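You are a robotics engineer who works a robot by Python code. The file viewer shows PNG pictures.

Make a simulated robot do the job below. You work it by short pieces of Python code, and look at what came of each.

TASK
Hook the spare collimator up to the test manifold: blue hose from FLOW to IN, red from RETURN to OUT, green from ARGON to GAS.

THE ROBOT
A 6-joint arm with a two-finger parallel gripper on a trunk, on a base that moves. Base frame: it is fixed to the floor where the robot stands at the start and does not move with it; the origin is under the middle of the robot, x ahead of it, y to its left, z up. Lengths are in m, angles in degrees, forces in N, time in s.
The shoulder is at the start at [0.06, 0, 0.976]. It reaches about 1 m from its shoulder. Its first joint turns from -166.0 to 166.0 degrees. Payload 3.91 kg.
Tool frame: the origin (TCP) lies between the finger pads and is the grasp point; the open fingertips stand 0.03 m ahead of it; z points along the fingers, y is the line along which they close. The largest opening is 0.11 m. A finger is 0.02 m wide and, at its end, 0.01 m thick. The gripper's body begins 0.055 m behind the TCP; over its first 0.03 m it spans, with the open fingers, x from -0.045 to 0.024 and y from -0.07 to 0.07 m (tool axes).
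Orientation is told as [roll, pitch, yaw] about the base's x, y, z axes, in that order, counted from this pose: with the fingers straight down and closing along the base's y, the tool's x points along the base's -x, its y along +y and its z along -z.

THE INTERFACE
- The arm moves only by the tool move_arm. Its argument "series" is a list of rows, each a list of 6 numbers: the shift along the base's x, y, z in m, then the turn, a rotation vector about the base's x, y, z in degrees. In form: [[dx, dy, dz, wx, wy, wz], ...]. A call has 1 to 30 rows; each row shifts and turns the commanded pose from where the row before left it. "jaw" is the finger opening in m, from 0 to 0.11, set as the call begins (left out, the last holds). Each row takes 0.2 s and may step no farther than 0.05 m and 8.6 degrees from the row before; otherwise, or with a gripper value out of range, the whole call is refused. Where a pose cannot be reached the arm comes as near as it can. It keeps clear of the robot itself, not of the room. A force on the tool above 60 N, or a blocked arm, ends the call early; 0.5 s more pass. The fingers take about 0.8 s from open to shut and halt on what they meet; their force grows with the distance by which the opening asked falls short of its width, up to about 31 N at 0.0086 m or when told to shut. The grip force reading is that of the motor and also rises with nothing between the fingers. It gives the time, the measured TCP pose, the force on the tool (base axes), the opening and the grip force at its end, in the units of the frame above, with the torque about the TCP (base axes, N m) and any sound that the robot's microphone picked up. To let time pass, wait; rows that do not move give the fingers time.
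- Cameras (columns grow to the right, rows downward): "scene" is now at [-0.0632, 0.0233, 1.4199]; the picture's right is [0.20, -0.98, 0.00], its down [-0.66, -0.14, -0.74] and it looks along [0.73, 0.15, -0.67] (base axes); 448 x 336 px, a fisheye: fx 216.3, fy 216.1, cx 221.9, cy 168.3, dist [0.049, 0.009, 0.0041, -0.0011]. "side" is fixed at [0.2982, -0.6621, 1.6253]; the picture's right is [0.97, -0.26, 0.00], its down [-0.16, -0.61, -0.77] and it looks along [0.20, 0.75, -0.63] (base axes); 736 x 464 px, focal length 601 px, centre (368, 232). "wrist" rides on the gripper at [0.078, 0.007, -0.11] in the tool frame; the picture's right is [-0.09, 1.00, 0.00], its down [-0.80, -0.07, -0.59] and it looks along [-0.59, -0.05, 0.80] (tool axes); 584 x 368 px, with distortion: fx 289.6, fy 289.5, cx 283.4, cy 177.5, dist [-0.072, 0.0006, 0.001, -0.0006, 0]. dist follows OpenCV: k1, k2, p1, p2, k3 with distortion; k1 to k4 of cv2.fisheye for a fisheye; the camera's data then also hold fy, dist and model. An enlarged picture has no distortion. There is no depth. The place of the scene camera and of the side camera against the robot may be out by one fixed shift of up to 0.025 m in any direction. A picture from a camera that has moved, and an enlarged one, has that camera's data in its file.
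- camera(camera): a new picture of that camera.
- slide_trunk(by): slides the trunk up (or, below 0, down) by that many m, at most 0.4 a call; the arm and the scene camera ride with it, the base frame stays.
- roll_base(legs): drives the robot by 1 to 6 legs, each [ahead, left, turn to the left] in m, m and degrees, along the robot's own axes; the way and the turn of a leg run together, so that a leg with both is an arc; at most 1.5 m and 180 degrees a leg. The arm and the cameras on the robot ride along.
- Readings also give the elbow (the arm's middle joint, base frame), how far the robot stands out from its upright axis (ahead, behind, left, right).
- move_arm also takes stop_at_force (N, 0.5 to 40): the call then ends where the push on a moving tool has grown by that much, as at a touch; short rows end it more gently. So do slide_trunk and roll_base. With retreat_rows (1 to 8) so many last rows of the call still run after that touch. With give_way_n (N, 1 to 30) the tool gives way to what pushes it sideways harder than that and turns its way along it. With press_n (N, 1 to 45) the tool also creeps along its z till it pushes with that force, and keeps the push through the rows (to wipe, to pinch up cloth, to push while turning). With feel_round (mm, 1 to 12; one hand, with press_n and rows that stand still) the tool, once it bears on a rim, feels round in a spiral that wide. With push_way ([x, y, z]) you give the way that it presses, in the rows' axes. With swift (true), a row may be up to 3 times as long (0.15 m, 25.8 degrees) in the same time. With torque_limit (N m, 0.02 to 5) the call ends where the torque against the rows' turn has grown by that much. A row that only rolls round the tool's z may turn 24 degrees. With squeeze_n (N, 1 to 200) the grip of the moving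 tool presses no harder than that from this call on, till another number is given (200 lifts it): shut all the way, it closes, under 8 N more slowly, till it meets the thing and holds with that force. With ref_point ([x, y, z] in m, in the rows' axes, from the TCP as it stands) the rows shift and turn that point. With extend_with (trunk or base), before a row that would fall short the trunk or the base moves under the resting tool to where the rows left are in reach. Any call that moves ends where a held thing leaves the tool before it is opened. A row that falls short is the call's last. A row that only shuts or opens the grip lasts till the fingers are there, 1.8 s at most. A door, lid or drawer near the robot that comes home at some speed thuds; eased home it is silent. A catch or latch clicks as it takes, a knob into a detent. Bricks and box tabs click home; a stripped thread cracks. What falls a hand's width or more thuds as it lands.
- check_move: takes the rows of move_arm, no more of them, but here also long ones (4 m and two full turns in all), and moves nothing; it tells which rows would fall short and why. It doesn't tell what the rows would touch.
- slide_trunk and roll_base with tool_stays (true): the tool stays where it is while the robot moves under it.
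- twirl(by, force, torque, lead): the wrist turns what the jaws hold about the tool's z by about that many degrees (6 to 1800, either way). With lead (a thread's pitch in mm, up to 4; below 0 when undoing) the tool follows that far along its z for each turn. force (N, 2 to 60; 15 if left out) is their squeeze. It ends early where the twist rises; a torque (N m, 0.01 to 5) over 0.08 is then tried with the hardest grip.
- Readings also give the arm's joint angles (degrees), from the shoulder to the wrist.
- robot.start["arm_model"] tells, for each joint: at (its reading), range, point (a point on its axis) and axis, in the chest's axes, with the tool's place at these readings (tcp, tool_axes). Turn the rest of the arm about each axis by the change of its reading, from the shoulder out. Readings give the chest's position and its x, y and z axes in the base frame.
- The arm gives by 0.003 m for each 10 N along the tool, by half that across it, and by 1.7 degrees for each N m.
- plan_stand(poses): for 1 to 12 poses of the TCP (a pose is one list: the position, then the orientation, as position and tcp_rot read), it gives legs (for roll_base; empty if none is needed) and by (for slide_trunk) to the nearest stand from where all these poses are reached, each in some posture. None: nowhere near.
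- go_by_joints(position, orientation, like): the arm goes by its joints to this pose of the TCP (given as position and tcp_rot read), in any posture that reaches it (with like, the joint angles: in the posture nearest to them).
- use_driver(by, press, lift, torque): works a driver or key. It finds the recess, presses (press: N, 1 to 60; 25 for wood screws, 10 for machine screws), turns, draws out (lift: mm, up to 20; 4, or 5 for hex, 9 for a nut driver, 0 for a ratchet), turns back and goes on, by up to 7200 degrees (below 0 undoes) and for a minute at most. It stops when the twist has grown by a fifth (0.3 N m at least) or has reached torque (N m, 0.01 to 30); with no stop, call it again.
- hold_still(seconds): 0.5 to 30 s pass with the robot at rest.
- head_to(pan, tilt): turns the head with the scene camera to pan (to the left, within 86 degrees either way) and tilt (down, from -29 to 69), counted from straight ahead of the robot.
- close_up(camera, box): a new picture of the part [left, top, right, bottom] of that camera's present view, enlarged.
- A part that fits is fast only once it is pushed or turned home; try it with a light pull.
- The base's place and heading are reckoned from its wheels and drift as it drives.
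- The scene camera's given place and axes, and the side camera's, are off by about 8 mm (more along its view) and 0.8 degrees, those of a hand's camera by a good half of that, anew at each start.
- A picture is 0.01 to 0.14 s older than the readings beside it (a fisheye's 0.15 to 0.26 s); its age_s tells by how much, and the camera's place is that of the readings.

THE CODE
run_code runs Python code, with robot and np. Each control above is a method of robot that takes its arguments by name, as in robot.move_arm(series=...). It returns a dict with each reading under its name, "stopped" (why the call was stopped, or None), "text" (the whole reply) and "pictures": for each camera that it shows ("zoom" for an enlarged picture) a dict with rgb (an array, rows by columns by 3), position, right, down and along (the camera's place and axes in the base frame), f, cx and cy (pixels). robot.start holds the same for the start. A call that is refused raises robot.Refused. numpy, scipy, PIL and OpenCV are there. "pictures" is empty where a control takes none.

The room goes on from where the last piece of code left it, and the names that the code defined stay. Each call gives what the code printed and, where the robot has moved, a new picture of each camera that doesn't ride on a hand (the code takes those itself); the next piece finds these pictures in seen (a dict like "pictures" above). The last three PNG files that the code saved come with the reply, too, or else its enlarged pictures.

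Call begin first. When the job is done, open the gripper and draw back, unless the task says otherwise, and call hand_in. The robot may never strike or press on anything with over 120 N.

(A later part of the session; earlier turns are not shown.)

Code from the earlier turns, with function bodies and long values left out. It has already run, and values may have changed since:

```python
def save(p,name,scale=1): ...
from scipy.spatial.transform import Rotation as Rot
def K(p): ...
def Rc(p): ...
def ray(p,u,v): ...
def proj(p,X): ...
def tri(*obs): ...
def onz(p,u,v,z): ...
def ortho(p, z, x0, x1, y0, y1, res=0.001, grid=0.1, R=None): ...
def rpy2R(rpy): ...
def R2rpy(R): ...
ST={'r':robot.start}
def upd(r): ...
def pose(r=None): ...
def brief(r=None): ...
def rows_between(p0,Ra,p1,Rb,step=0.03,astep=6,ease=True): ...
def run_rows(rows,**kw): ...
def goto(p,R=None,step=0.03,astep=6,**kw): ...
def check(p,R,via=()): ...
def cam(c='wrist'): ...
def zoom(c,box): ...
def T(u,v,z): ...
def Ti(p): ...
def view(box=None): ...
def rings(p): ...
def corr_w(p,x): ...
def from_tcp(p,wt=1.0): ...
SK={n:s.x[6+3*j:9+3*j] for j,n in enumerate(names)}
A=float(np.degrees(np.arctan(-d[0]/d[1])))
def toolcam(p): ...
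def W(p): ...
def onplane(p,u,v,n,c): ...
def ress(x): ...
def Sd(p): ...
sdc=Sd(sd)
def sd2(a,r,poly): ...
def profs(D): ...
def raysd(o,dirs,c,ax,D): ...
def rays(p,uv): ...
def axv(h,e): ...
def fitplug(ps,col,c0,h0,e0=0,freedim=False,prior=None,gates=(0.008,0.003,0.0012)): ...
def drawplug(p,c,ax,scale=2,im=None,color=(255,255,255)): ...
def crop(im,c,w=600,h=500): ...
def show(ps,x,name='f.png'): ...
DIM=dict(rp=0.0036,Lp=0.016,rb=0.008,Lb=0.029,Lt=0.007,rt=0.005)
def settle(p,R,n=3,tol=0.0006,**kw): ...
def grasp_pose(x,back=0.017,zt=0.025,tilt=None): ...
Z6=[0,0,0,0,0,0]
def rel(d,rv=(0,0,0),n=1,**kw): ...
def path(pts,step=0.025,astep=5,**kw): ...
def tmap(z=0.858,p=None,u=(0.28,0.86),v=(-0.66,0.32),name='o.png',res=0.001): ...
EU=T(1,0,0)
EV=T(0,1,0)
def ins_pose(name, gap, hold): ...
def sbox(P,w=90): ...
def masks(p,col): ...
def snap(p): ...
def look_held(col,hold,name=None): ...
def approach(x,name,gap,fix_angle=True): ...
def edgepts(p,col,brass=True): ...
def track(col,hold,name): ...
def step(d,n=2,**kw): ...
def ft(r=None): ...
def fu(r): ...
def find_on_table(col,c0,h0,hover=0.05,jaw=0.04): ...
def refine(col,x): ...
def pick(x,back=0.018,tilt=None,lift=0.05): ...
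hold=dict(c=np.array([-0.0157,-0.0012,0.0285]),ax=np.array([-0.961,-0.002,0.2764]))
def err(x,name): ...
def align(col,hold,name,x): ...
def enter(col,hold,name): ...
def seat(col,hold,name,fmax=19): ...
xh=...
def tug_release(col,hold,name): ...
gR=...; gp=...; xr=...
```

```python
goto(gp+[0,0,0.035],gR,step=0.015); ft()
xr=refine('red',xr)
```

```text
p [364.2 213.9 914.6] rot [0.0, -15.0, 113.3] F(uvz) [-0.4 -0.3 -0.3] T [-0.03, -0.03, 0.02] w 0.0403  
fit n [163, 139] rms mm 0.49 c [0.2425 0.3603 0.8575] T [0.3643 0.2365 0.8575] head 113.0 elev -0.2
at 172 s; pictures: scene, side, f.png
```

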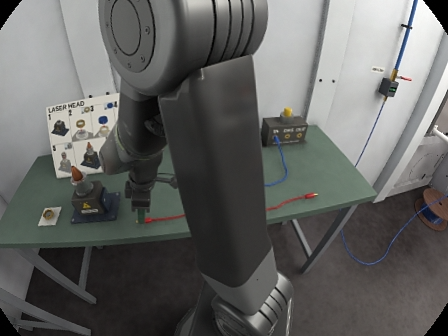

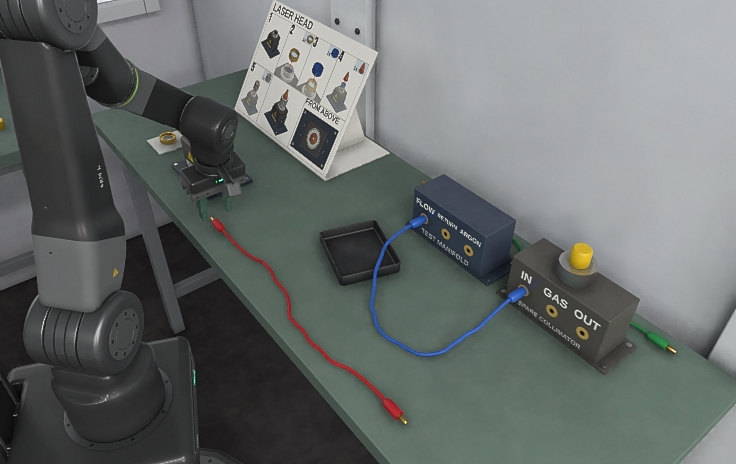

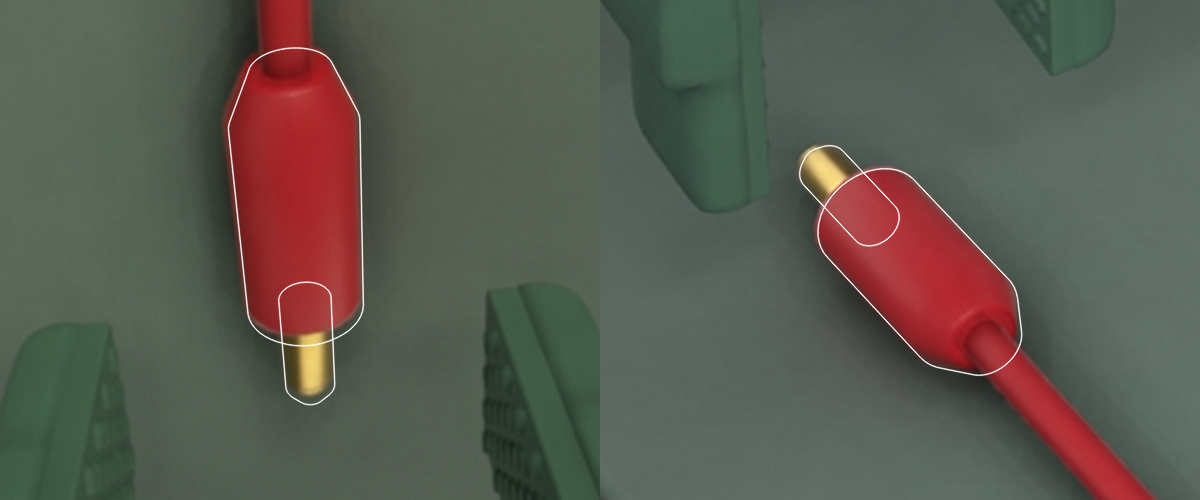

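```python
pick(xr)
hold=dict(c=np.array([-0.0160,-0.001,0.028]),ax=np.array([-0.962,0.0,0.27]))
path([(T(0.42,0.15,1.04),[0,-15,100]),(T(0.52,0.02,1.09),[0,-15,70]),(T(0.58,-0.08,1.06),[0,-15,42])],step=0.02); ft()
tmap()
```

```text
p [364.5 210.9 880.7] rot [0.1, -14.9, 112.9] F(uvz) [-1.1 -0.2  1.4] T [0.02, -0.03, 0.02] w 0.0404 stopped in row 12: the force on the tool changed by as much as was asked; the commanded pose now lies on the row's line, as far along as the tool got 
  p [364.1 211.2 882.3] rot [0.1, -14.8, 112.9] F(uvz) [ 0.1 -0.2  0.1] T [-0.02, 0.01, -0.04] w 0.0144  
  p [363.8 211.5 932.9] rot [0.1, -14.8, 112.9] F(uvz) [ 0.3 -0.2 -0.8] T [0.03, 0.03, 0.01] w 0.0144  
  p [ 580.3  -81.1 1060.5] rot [-0.1, -14.9, 42.1] F(uvz) [-0.8 -0.2 -1.2] T [0.03, -0.02, -0.01] w 0.0144  {'heard': 'thud'}
at 188 s; pictures: scene, side, o.png
```

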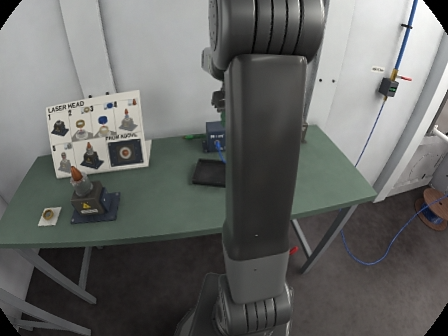

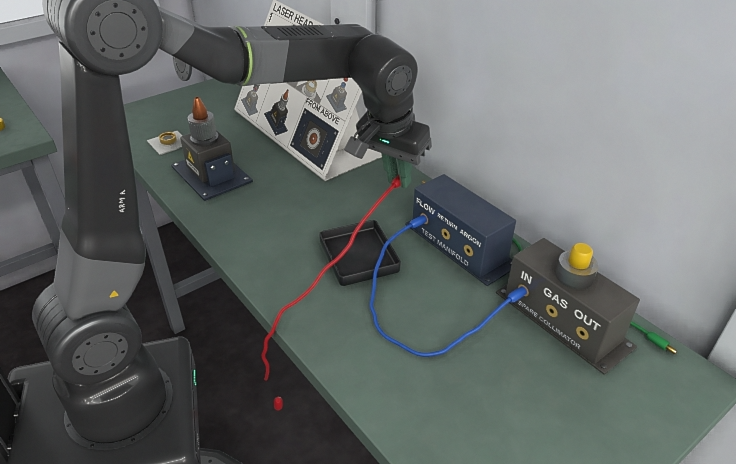

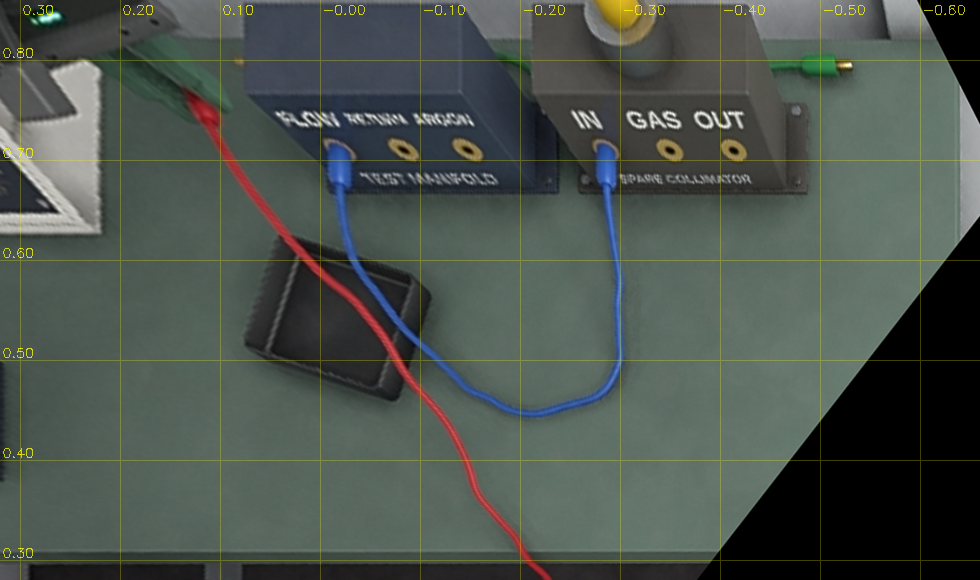

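```python
save(zoom('side',[190,310,370,440]),'a.png')
upd(robot.hold_still(seconds=3)); ft()
save(zoom('side',[190,310,370,440]),'b.png')
save(zoom('scene',[230,190,350,290]),'c.png')
```

```text
p [ 580.5  -80.9 1060.7] rot [-0.1, -14.9, 42.1] F(uvz) [-0.3  0.  -0.5] T [0.04, -0.02, -0.04] w 0.0144
at 196 s; pictures: scene, side, a.png, b.png, c.png
```

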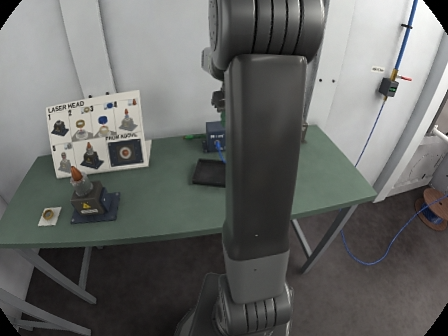

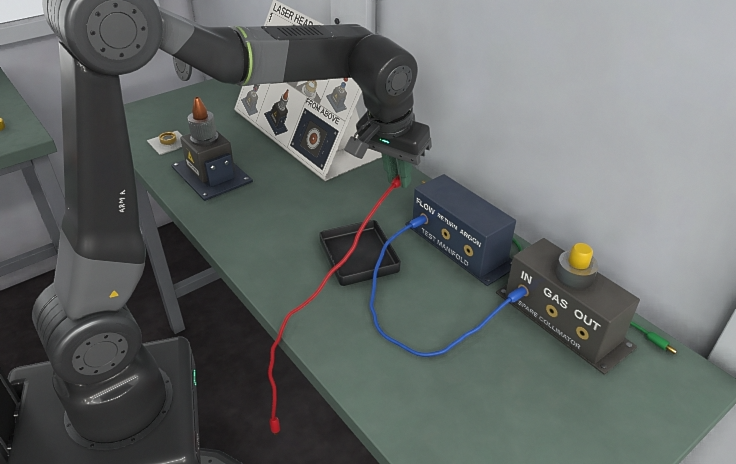

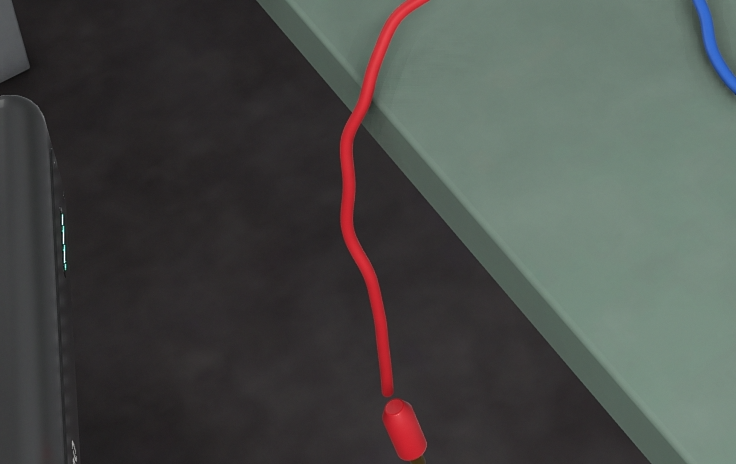

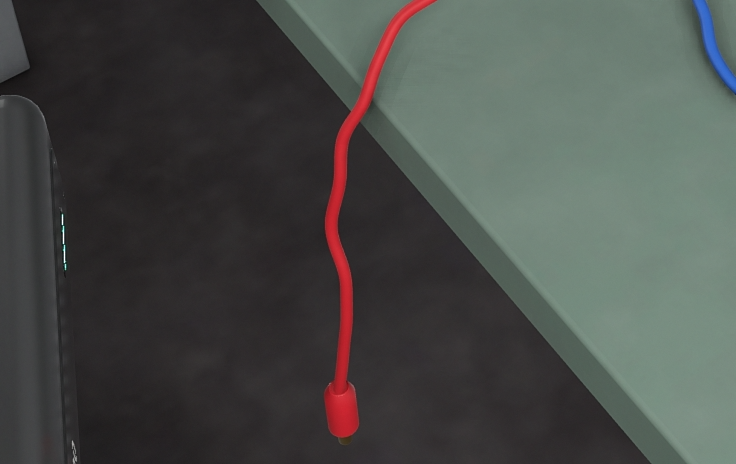

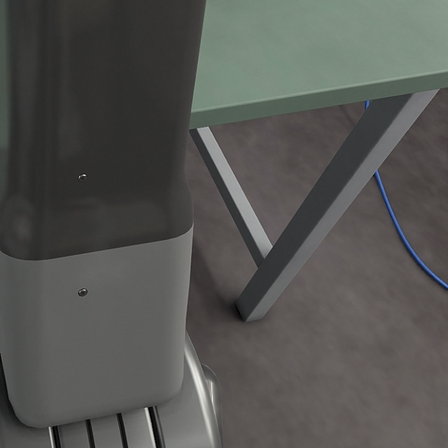

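```python
pts=[(T(0.48,-0.15,1.22),[0,-30,35]),(T(0.40,-0.20,1.38),[0,-50,20]),(T(0.37,-0.22,1.50),[0,-62,10]),(T(0.57,-0.48,1.50),[0,-62,0])]
print(check(*pts[-1],via=pts[:-1]))
save(cam('wrist'),'w.png',2)
```

```text
would fall short: row 11 (row 11: joint 3 at its end (1 is at the shoulder); short by 0.031 m and 1.0 degrees; the last pose is in reach with the trunk moved by 0.1 m; with extend_with the robot looks for a place from which the rows are in reach)
at 199 s; pictures: scene, side, w.png
```

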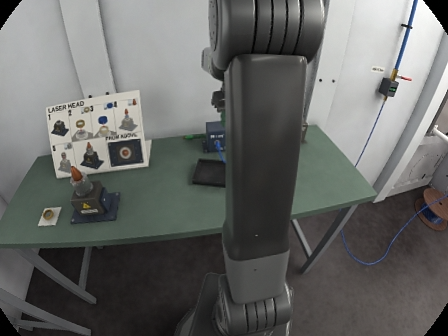

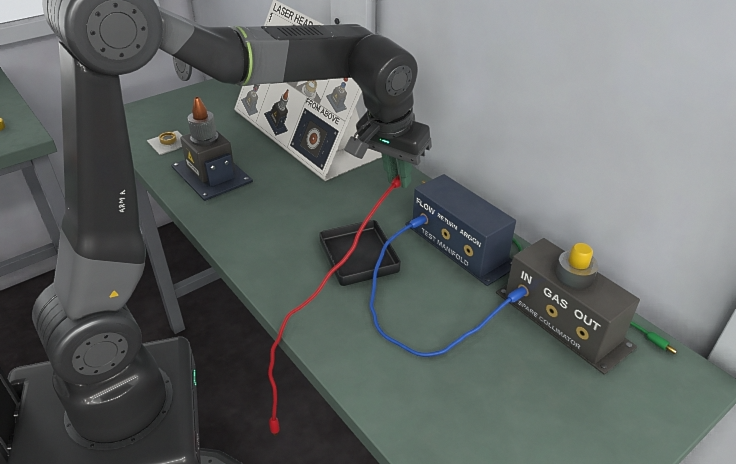

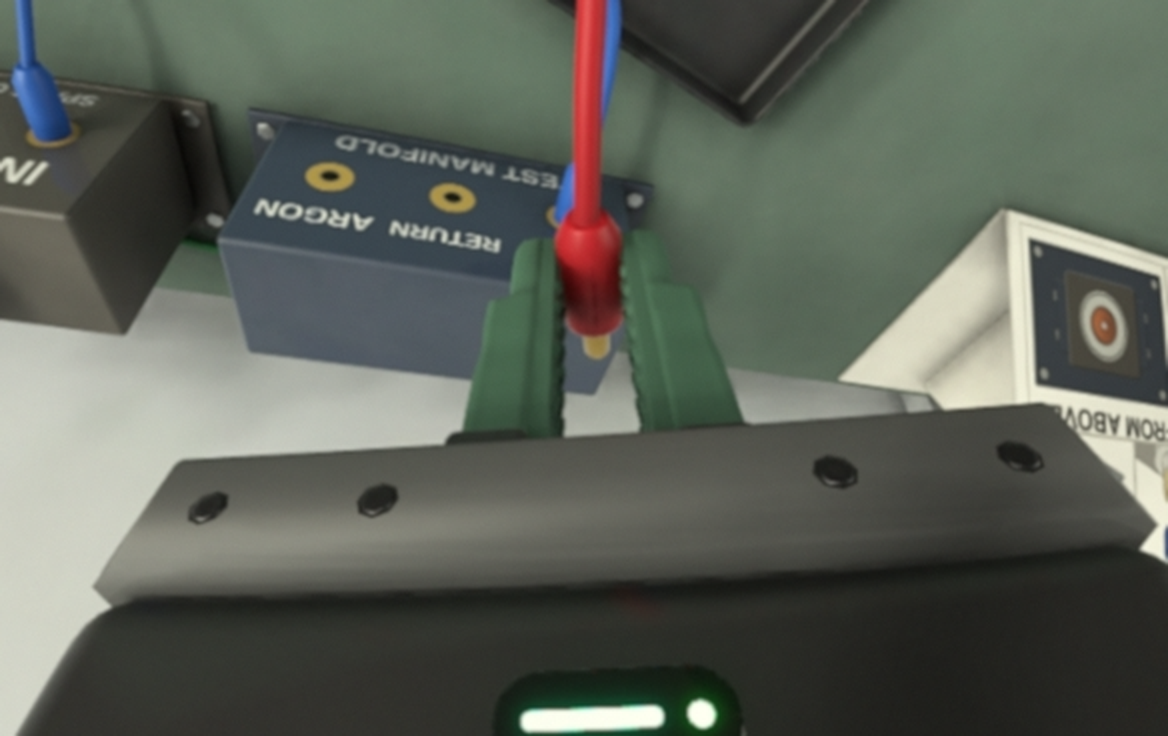

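```python
r=upd(robot.slide_trunk(by=0.12)); ft(); print(r['trunk travel left (down, up)'],r['stands out'],r['chest position'])
pts=[(T(0.47,-0.14,1.27),[0,-32,33]),(T(0.38,-0.18,1.38),[0,-50,20])]
print(check(*pts[-1],via=pts[:-1]))
path(pts,step=0.012,astep=3); ft(); upd(robot.hold_still(seconds=1.5)); ft(); print(ST['r']['joint angles'])
```

```text
p [ 581.8  -79.9 1180.2] rot [-0.1, -14.9, 42.1] F(uvz) [-0.6  1.  -0.1] T [0.01, 0.01, -0.02] w 0.0144  
[-0.511, 0.029] [0.61, 0.28, 0.28, 0.28] [-0.0001, 0.0001, 1.0952]
would fall short: row 4 (row 4: the arm would meet the robot's body; short by 0.048 m and 8.0 degrees; another posture of the arm reaches the last pose; with extend_with the robot looks for a place from which the rows are in reach)
  p [ 409.5 -163.4 1341.3] rot [-0.7, -44.1, 24.9] F(uvz) [ 0.2 -0.3 -1. ] T [0.0, -0.01, -0.01] w 0.0144  {'out of reach, approached as far as the arm can': "row 23 (row 23: the arm would meet the robot's body; short by 0.006 m and 1.0 degrees)"}
  p [ 409.4 -163.5 1341.4] rot [-0.8, -44.1, 24.9] F(uvz) [-0.1  0.1 -0.4] T [-0.02, 0.01, 0.0] w 0.0144  
[-3.3, -9.2, 0.0, 91.7, 17.1, 56.4, -25.4]
at 210 s; pictures: scene, side
```

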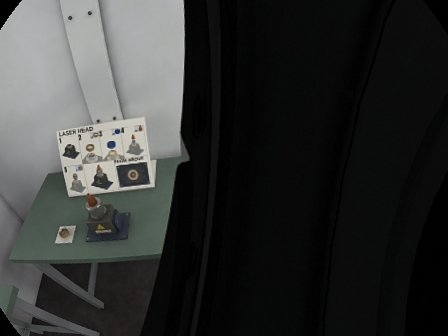

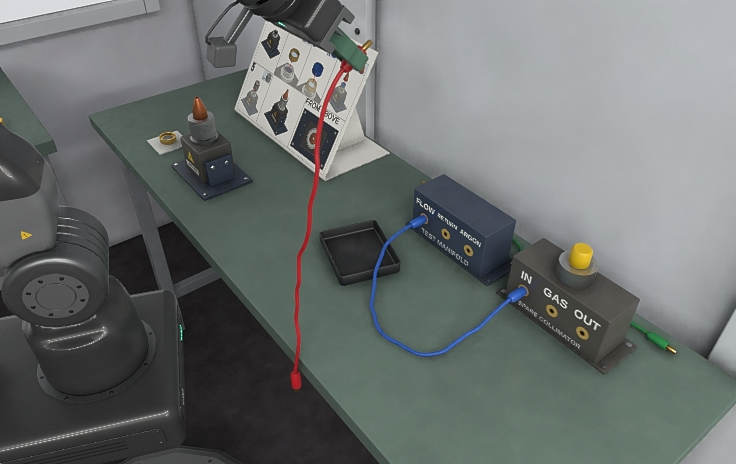

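```python
def safe_path(pts,**kw):
    t=check(*pts[-1],via=pts[:-1])
    if 'every row' not in t: print('NOT RUN:',t); return None
    r=path(pts,**kw); ft(); return r
r=safe_path([(T(0.42,-0.2,1.40),[0,-44,22]),(T(0.42,-0.23,1.48),[0,-46,18])],step=0.01,astep=3)
upd(robot.hold_still(seconds=2)); ft(); print(ST['r']['joint angles'])
```

```text
p [ 420.3 -233.3 1480.9] rot [0.3, -46.0, 18.0] F(uvz) [-0.8 -0.  -1.1] T [0.02, 0.01, -0.04] w 0.0144  
  p [ 420.4 -233.2 1480.6] rot [0.3, -46.0, 18.1] F(uvz) [ 0.2 -0.2 -0.6] T [0.01, 0.0, 0.03] w 0.0144  
[7.0, -2.1, 0.0, 65.2, 18.8, 74.7, -23.3]
at 216 s; pictures: scene, side
```

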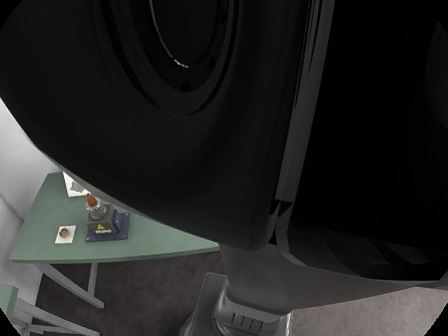

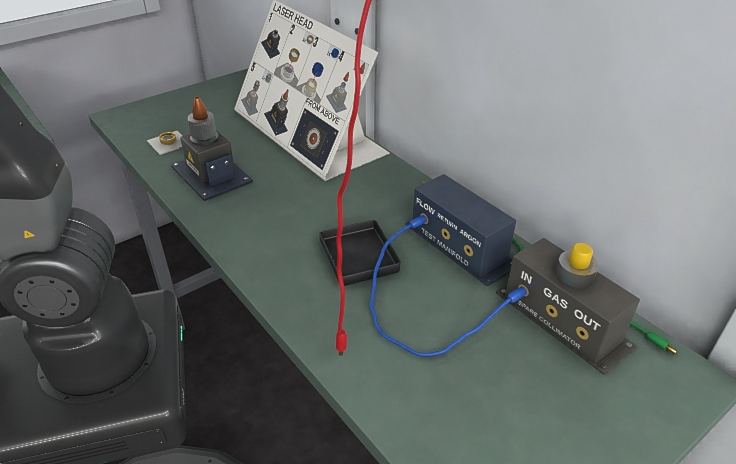

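```python
print('tip',Ti(onplane(sdc,341,355,EV,-0.228)),Ti(onplane(sdc,341,355,EU,0.39)))
r=safe_path([(T(0.46,-0.42,1.485),[0,-48,10]),(T(0.585,-0.52,1.485),[0,-52,5])],step=0.01,astep=3)
upd(robot.hold_still(seconds=2)); ft(); print(ST['r']['joint angles'])
```

```text
tip [ 0.3502 -0.228   0.8919] [ 0.39   -0.1683  0.8043]
  p [ 585.  -518.2 1485.5] rot [-0.2, -51.7, 5.3] F(uvz) [-1.1  0.  -0.1] T [-0.02, 0.0, -0.01] w 0.0144  
  p [ 585.2 -518.7 1485.3] rot [-0.1, -51.7, 4.9] F(uvz) [ 0.  -0.2 -0.7] T [0.03, 0.01, -0.02] w 0.0144  
[20.5, 41.7, 0.0, 10.5, 19.8, 79.5, -20.1]
at 231 s; pictures: scene, side
```

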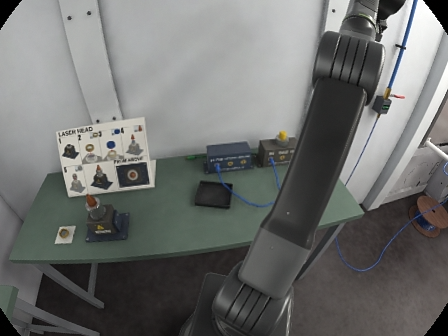

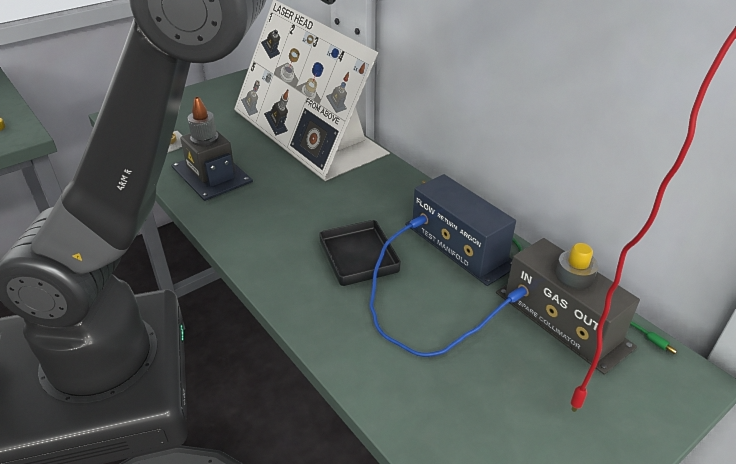

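```python
r=safe_path([(T(0.585,-0.515,1.445),[0,-50,5]),(T(0.555,-0.44,1.40),[0,-42,15]),(T(0.53,-0.34,1.32),[0,-30,35])],step=0.01,astep=3)
tmap()
```

```text
p [ 529.4 -341.1 1320.3] rot [0.3, -30.2, 34.9] F(uvz) [ 0.6 -1.  -0.3] T [0.03, -0.01, -0.03] w 0.0144
at 239 s; pictures: scene, side, o.png
```

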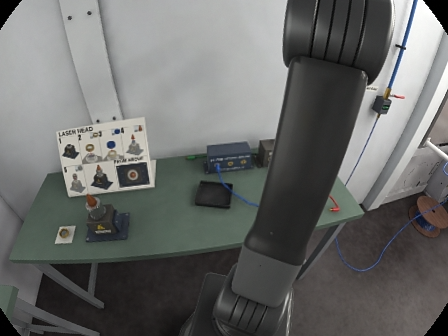

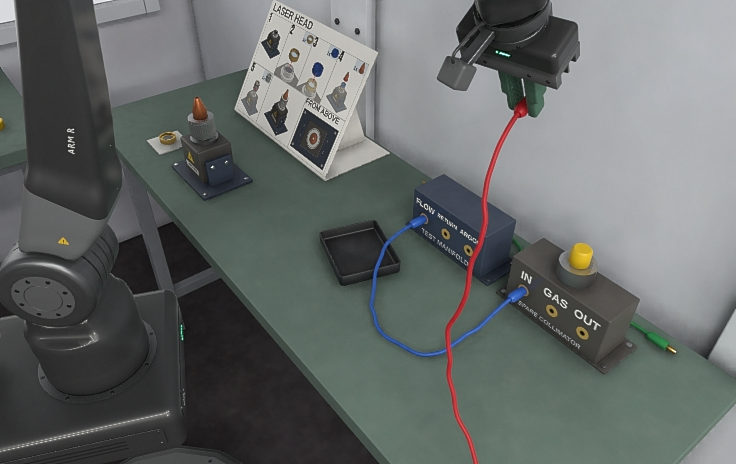

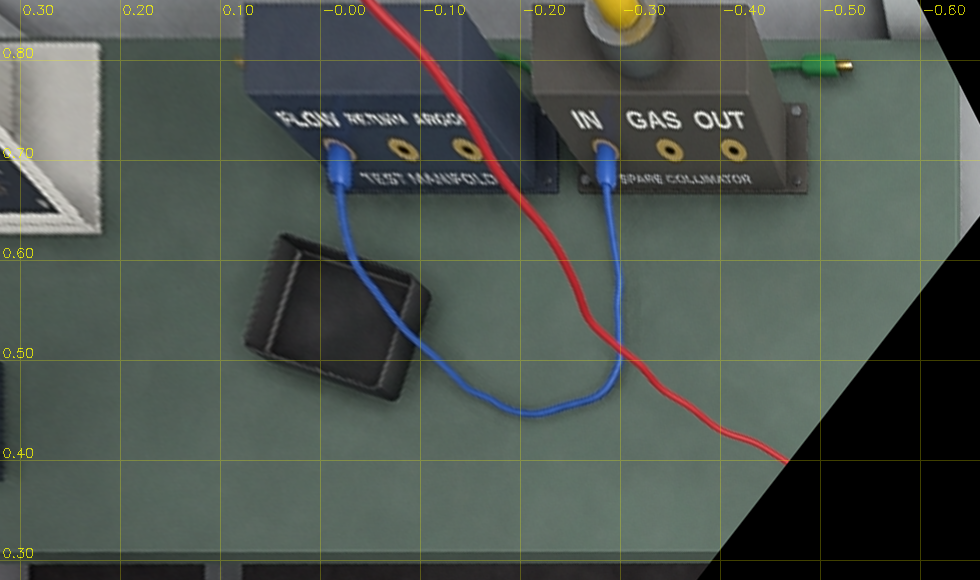

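```python
zc=zoom('scene',[290,160,380,240]); save(zc,'a.png',2)
p=seen['scene']
print('plug',Ti(onz(p,336,210,0.858)),'corner',Ti(onz(p,364,213,0.85)), 'edge',Ti(onz(p,330,223,0.85)))
save(cam('wrist'),'w.png',2)
```

```text
plug [ 0.3435 -0.5207  0.858 ] corner [ 0.2955 -0.6542  0.85  ] edge [ 0.2967 -0.4649  0.85  ]
at 239 s; pictures: a.png, w.png
```

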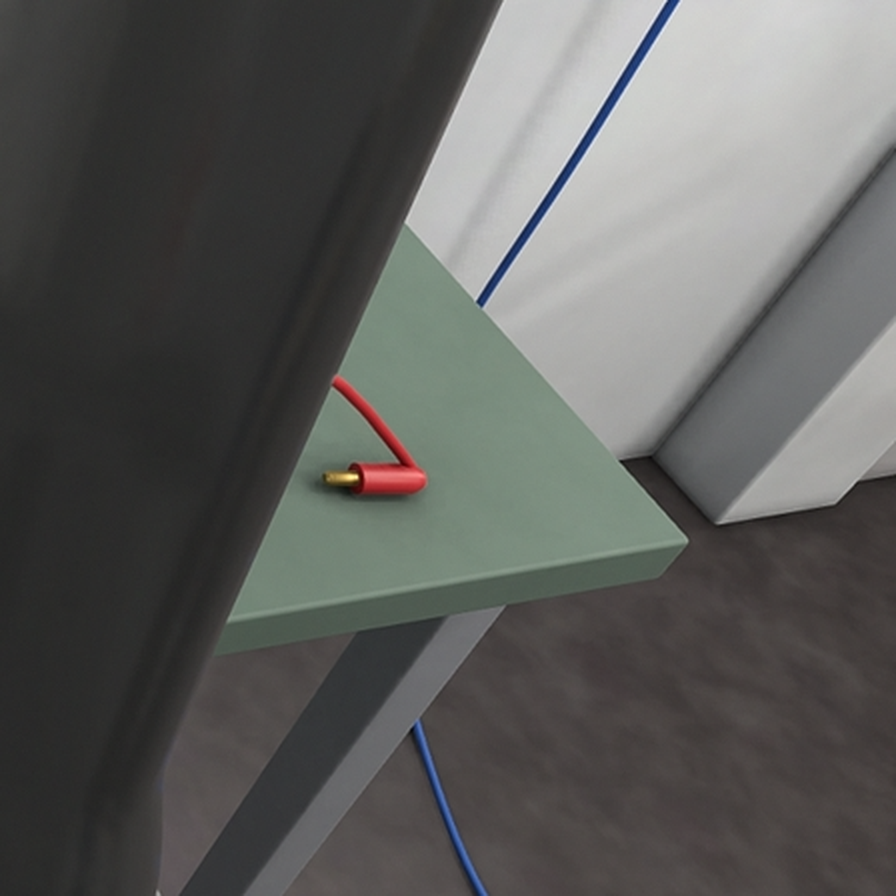

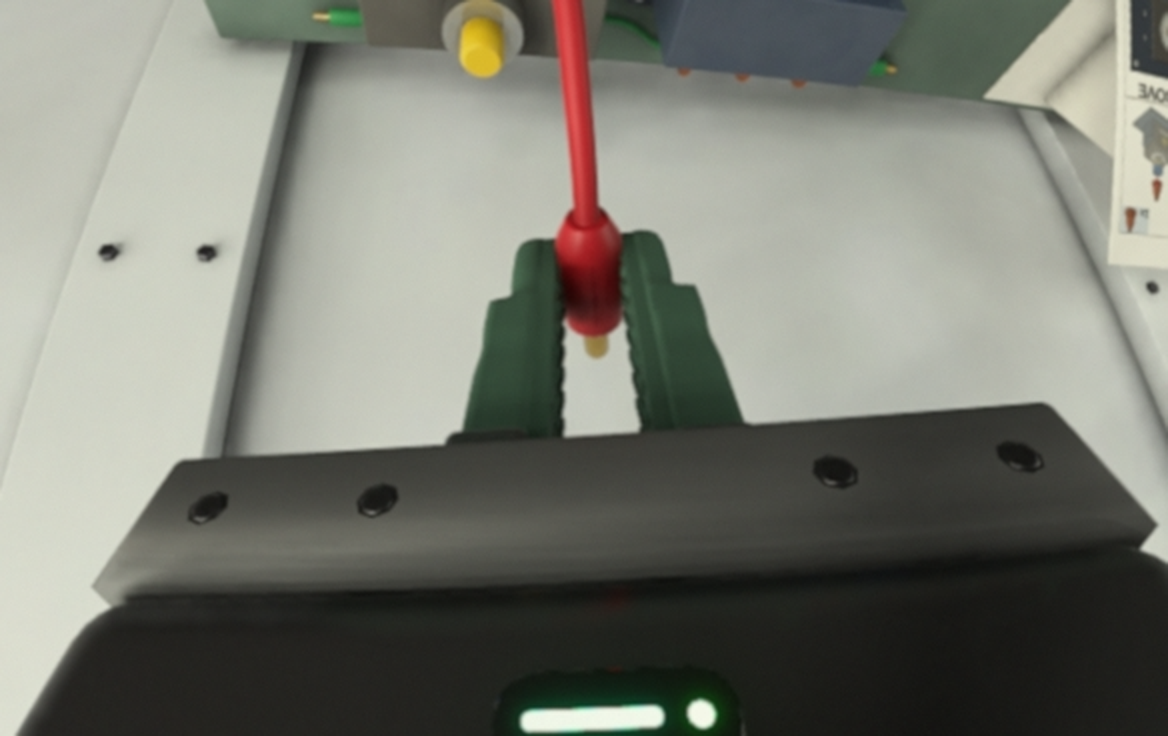

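```python
r=safe_path([(T(0.53,-0.42,1.40),[0,-45,20]),(T(0.60,-0.50,1.41),[0,-56,8]),(T(0.68,-0.51,1.41),[0,-64,5])],step=0.01,astep=3)
upd(robot.hold_still(seconds=1)); print(ST['r']['joint angles'])
tmap()
```

```text
p [ 680.9 -508.5 1408.9] rot [0.0, -63.7, 5.1] F(uvz) [-0.8 -0.1 -0.2] T [0.02, -0.03, -0.01] w 0.0144  
[14.9, 42.4, 0.0, 27.4, 23.4, 50.4, -24.6]
at 248 s; pictures: scene, side, o.png
```

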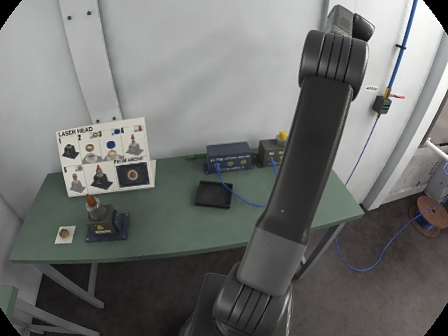

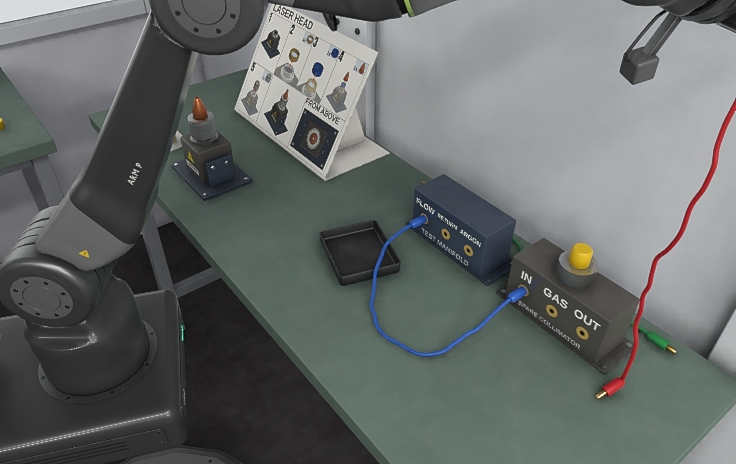

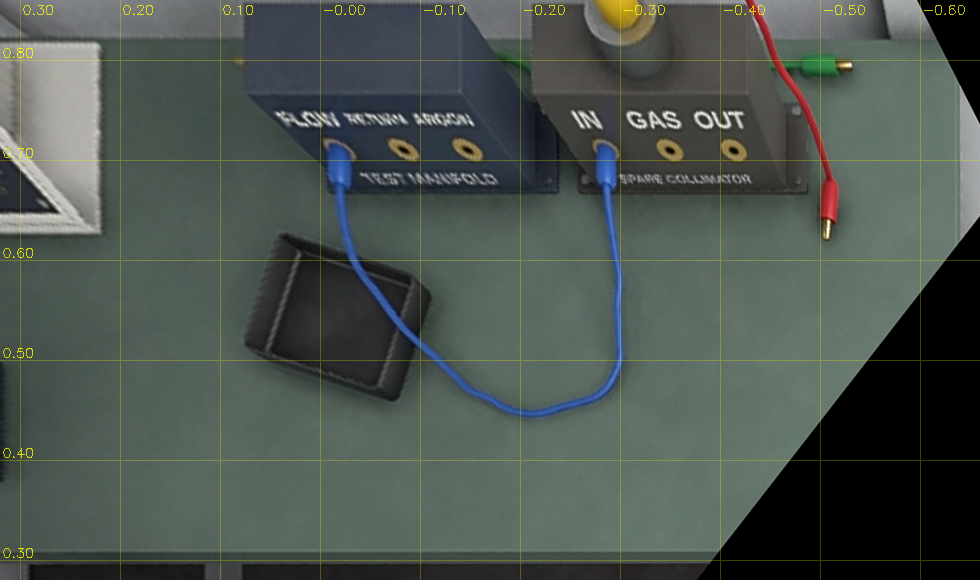

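```python
r=safe_path([(T(0.65,-0.51,1.45),[0,-62,5]),(T(0.57,-0.49,1.43),[0,-55,15]),(T(0.50,-0.44,1.385),[0,-45,35])],step=0.01,astep=3)
upd(robot.hold_still(seconds=1)); print(ST['r']['joint angles'])
tmap()
```

```text
p [ 502.4 -439.5 1384.7] rot [-0.3, -45.3, 34.9] F(uvz) [-0.4 -0.3 -0.5] T [-0.03, -0.01, 0.03] w 0.0144  
[27.1, 28.9, 0.0, 41.8, 38.8, 84.9, -56.7]
at 255 s; pictures: scene, side, o.png
```

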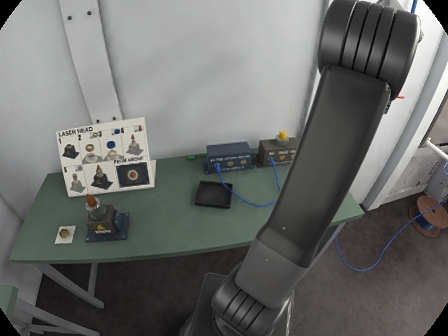

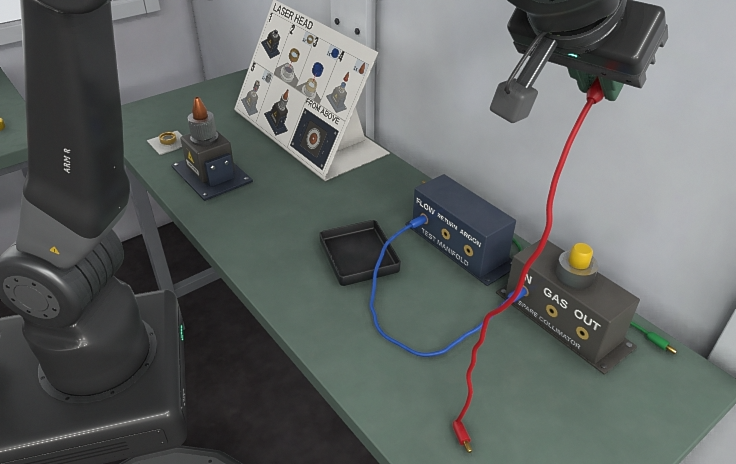

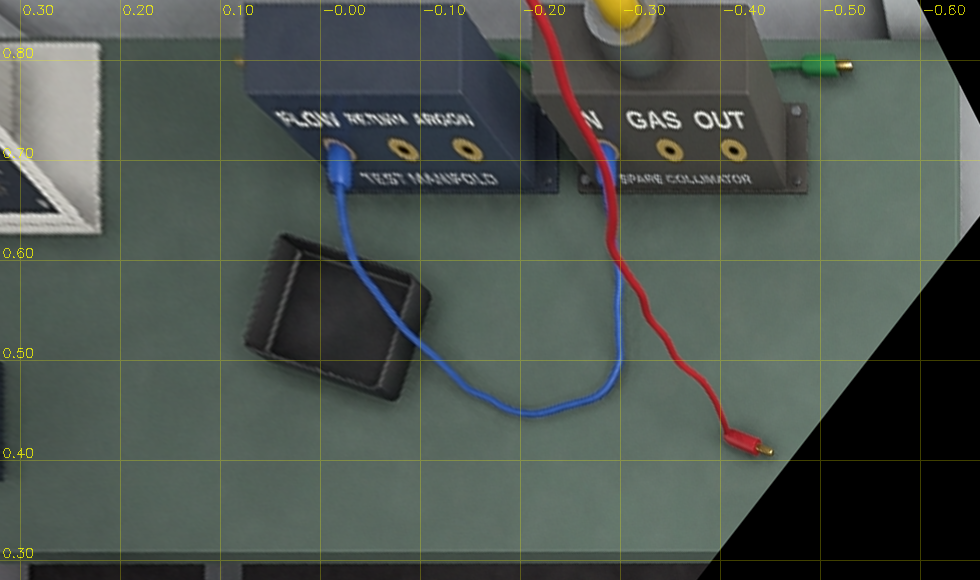

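```python
def ori(yaw,pitch,roll=0):
    R=rpy2R([0,pitch,yaw]); a=axv(yaw,0); return Rot.from_rotvec(a*roll,degrees=True).as_matrix()@R
r=safe_path([(T(0.55,-0.43,1.39),ori(70,-40,-20)),(T(0.60,-0.41,1.385),ori(115,-28,-38))],step=0.01,astep=3)
upd(robot.hold_still(seconds=1)); print(ST['r']['joint angles'])
tmap()
```

```text
p [ 598.9 -410.3 1386.4] rot [-41.3, -21.5, 133.0] F(uvz) [ 0.2 -0.4 -1. ] T [0.01, 0.02, -0.01] w 0.0144  
[21.4, 49.5, 0.0, 6.4, 50.0, 111.1, -121.8]
at 264 s; pictures: scene, side, o.png
```

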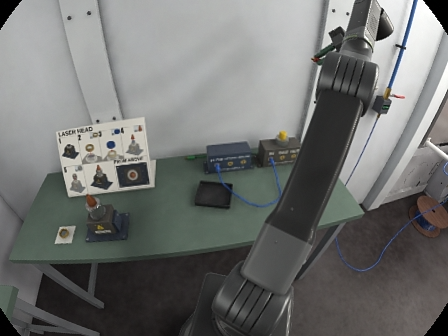

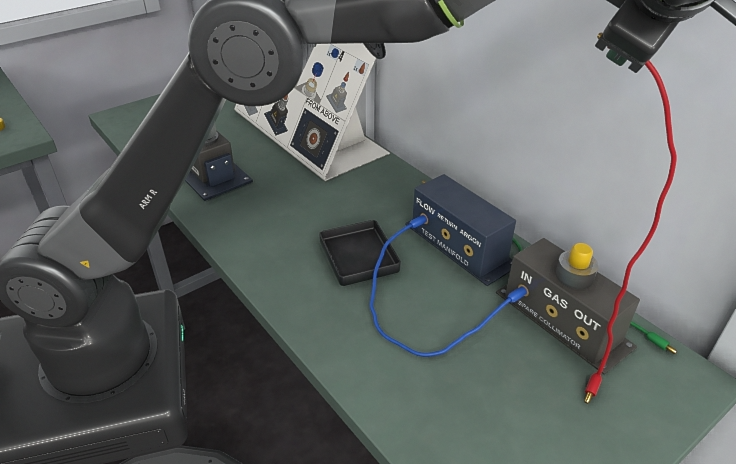

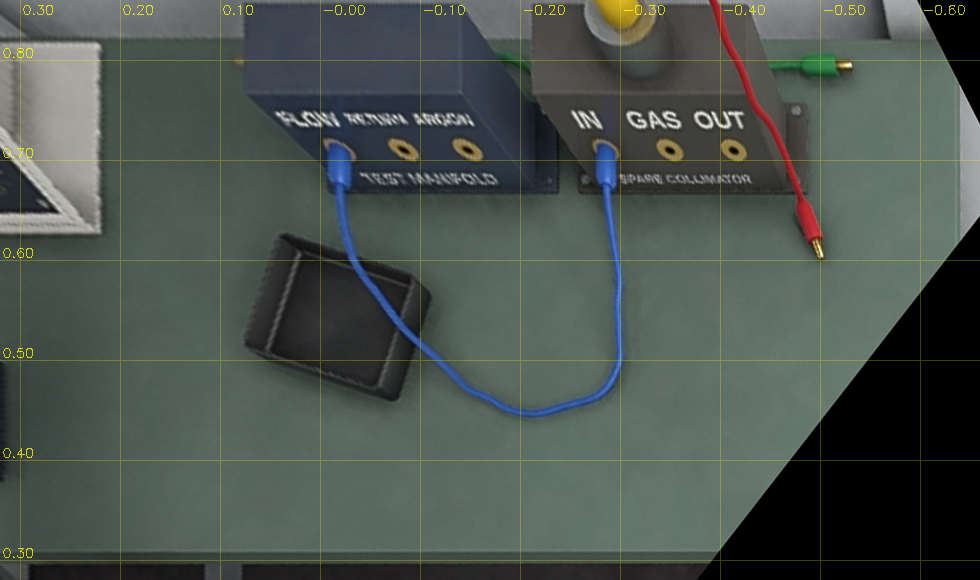

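```python
r=safe_path([(T(0.585,-0.33,1.345),ori(118,-26,-34)),(T(0.555,-0.25,1.27),ori(122,-22,-22))],step=0.01,astep=3)
upd(robot.hold_still(seconds=1)); print(ST['r']['joint angles'])
tmap()
```

```text
p [ 554.2 -247.6 1270.3] rot [-23.8, -20.6, 131.0] F(uvz) [-0.8 -0.2 -0.4] T [0.01, 0.0, -0.02] w 0.0144  
[6.4, 29.6, 0.0, 54.8, 30.9, 92.7, -130.7]
at 271 s; pictures: scene, side, o.png
```

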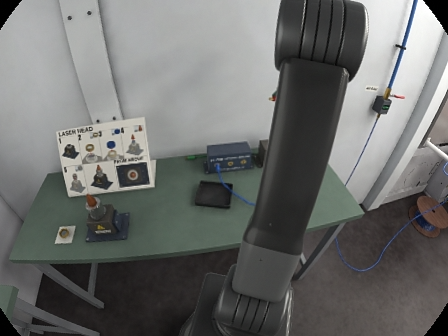

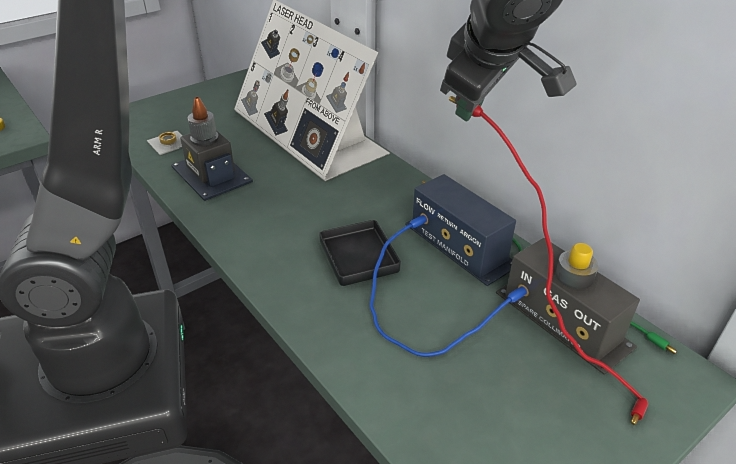

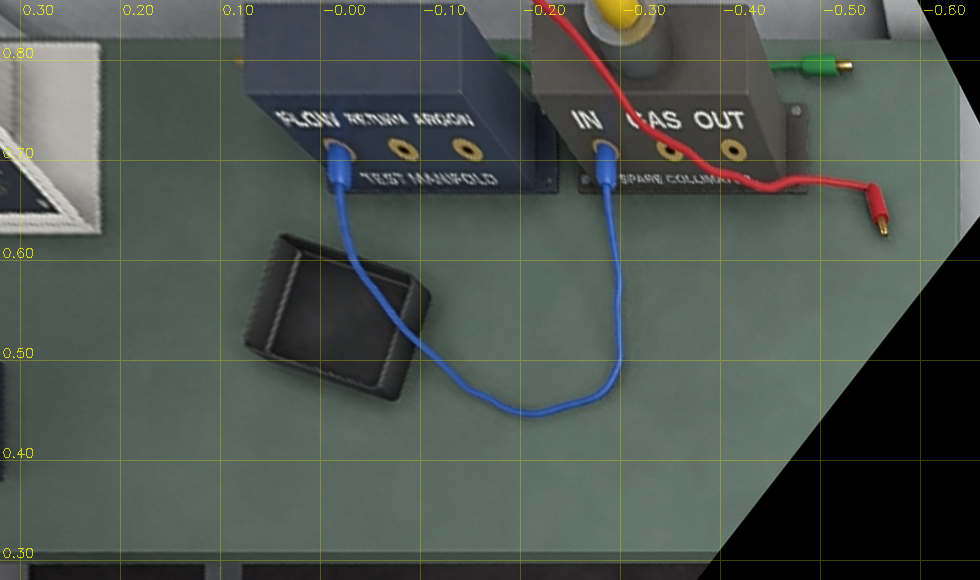

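```python
r=safe_path([(T(0.47,-0.19,1.23),ori(125,-18,-10)),(T(0.44,-0.12,1.15),ori(118,-15,0))],step=0.01,astep=3)
upd(robot.hold_still(seconds=1)); print(ST['r']['joint angles'])
tmap()
```

```text
p [ 440.9 -122.4 1149.4] rot [0.0, -14.8, 118.0] F(uvz) [ 0.6  0.2 -0.8] T [0.06, 0.01, 0.02] w 0.0144  
[-10.6, 18.5, 0.0, 88.8, 14.4, 77.7, -111.2]
at 278 s; pictures: scene, side, o.png
```

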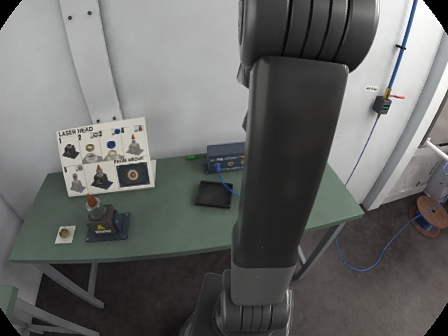

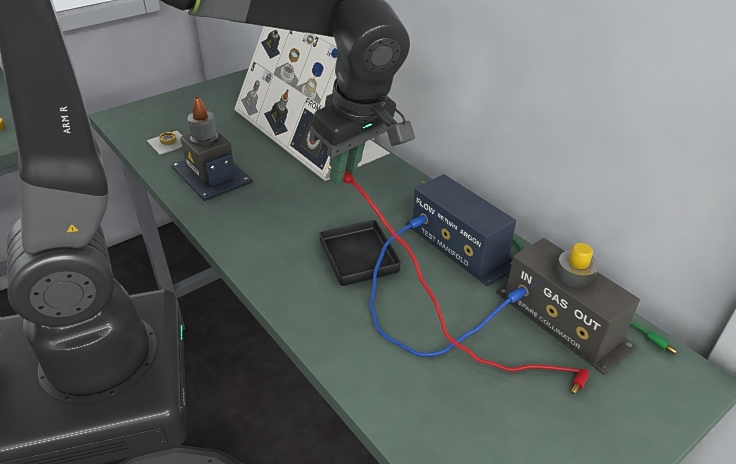

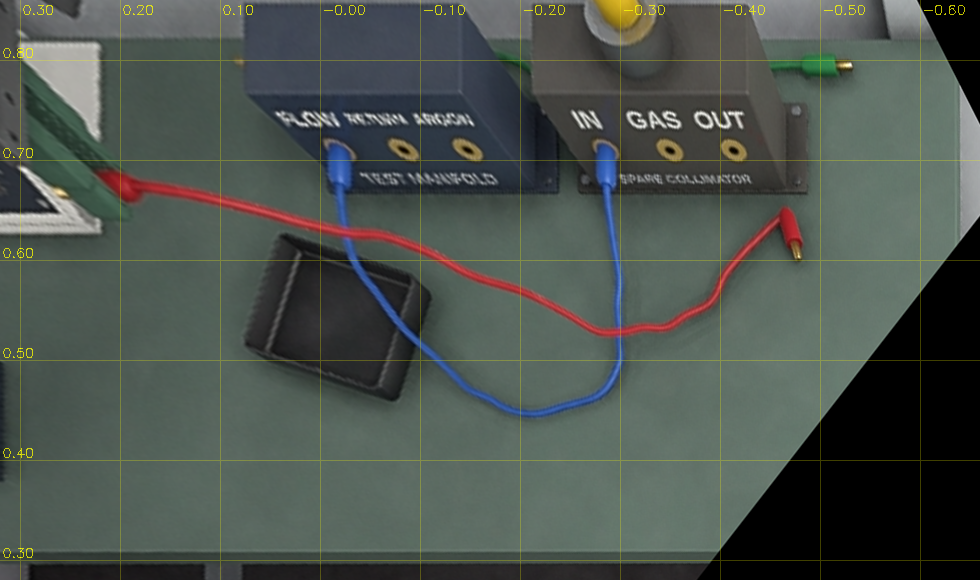

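```python
r=safe_path([(T(0.38,-0.22,1.2),ori(118,-15,0)),(T(0.33,-0.31,1.25),ori(110,-15,0))],step=0.01,astep=3)
upd(robot.hold_still(seconds=1)); print(ST['r']['joint angles'])
tmap()
```

```text
p [ 330.3 -310.7 1251.1] rot [0.4, -14.6, 109.7] F(uvz) [ 0.7 -0.3  0.6] T [0.0, 0.02, 0.01] w 0.0144  
[19.5, 16.2, 0.0, 75.2, 11.1, 98.1, -128.7]
at 285 s; pictures: scene, side, o.png
```

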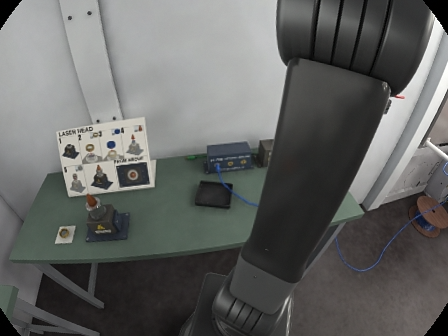

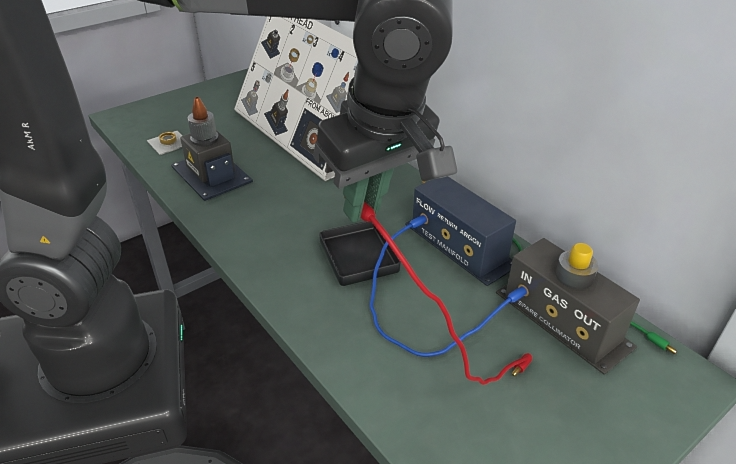

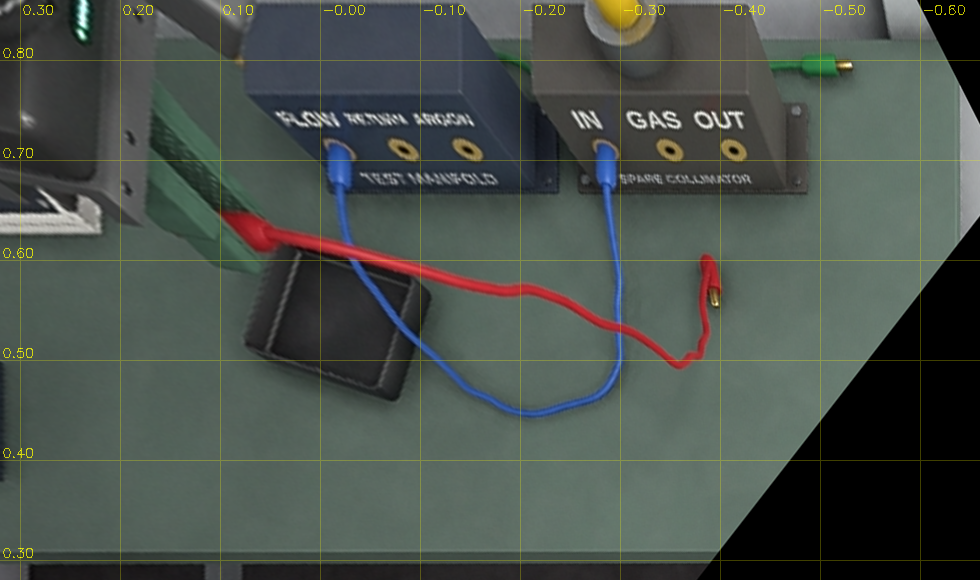

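```python
r=safe_path([(T(0.46,-0.38,1.38),[0,-35,60]),(T(0.55,-0.45,1.465),[0,-55,15]),(T(0.68,-0.50,1.46),[0,-70,5])],step=0.01,astep=3)
upd(robot.hold_still(seconds=2)); print(ST['r']['joint angles'])
save(zoom('side',[520,330,700,444]),'a.png')
if r is not None:
    r=safe_path([(T(0.665,-0.50,1.44),[0,-70,5]),(T(0.635,-0.50,1.42),[0,-70,5]),(T(0.60,-0.50,1.40),[0,-70,5])],step=0.005,astep=3)
    upd(robot.hold_still(seconds=1)); tmap()
```

```text
p [ 678.6 -499.3 1462.2] rot [0.6, -70.3, 4.3] F(uvz) [-0.1 -0.3 -0.1] T [0.04, -0.02, 0.01] w 0.0144  
[14.6, 40.3, 0.0, 25.6, 25.3, 47.7, -24.2]
  p [ 599.2 -497.7 1399.7] rot [-0.3, -70.2, 5.3] F(uvz) [ 0.6  0.5 -0.4] T [0.0, 0.0, -0.03] w 0.0144
at 307 s; pictures: scene, side, a.png, o.png
```

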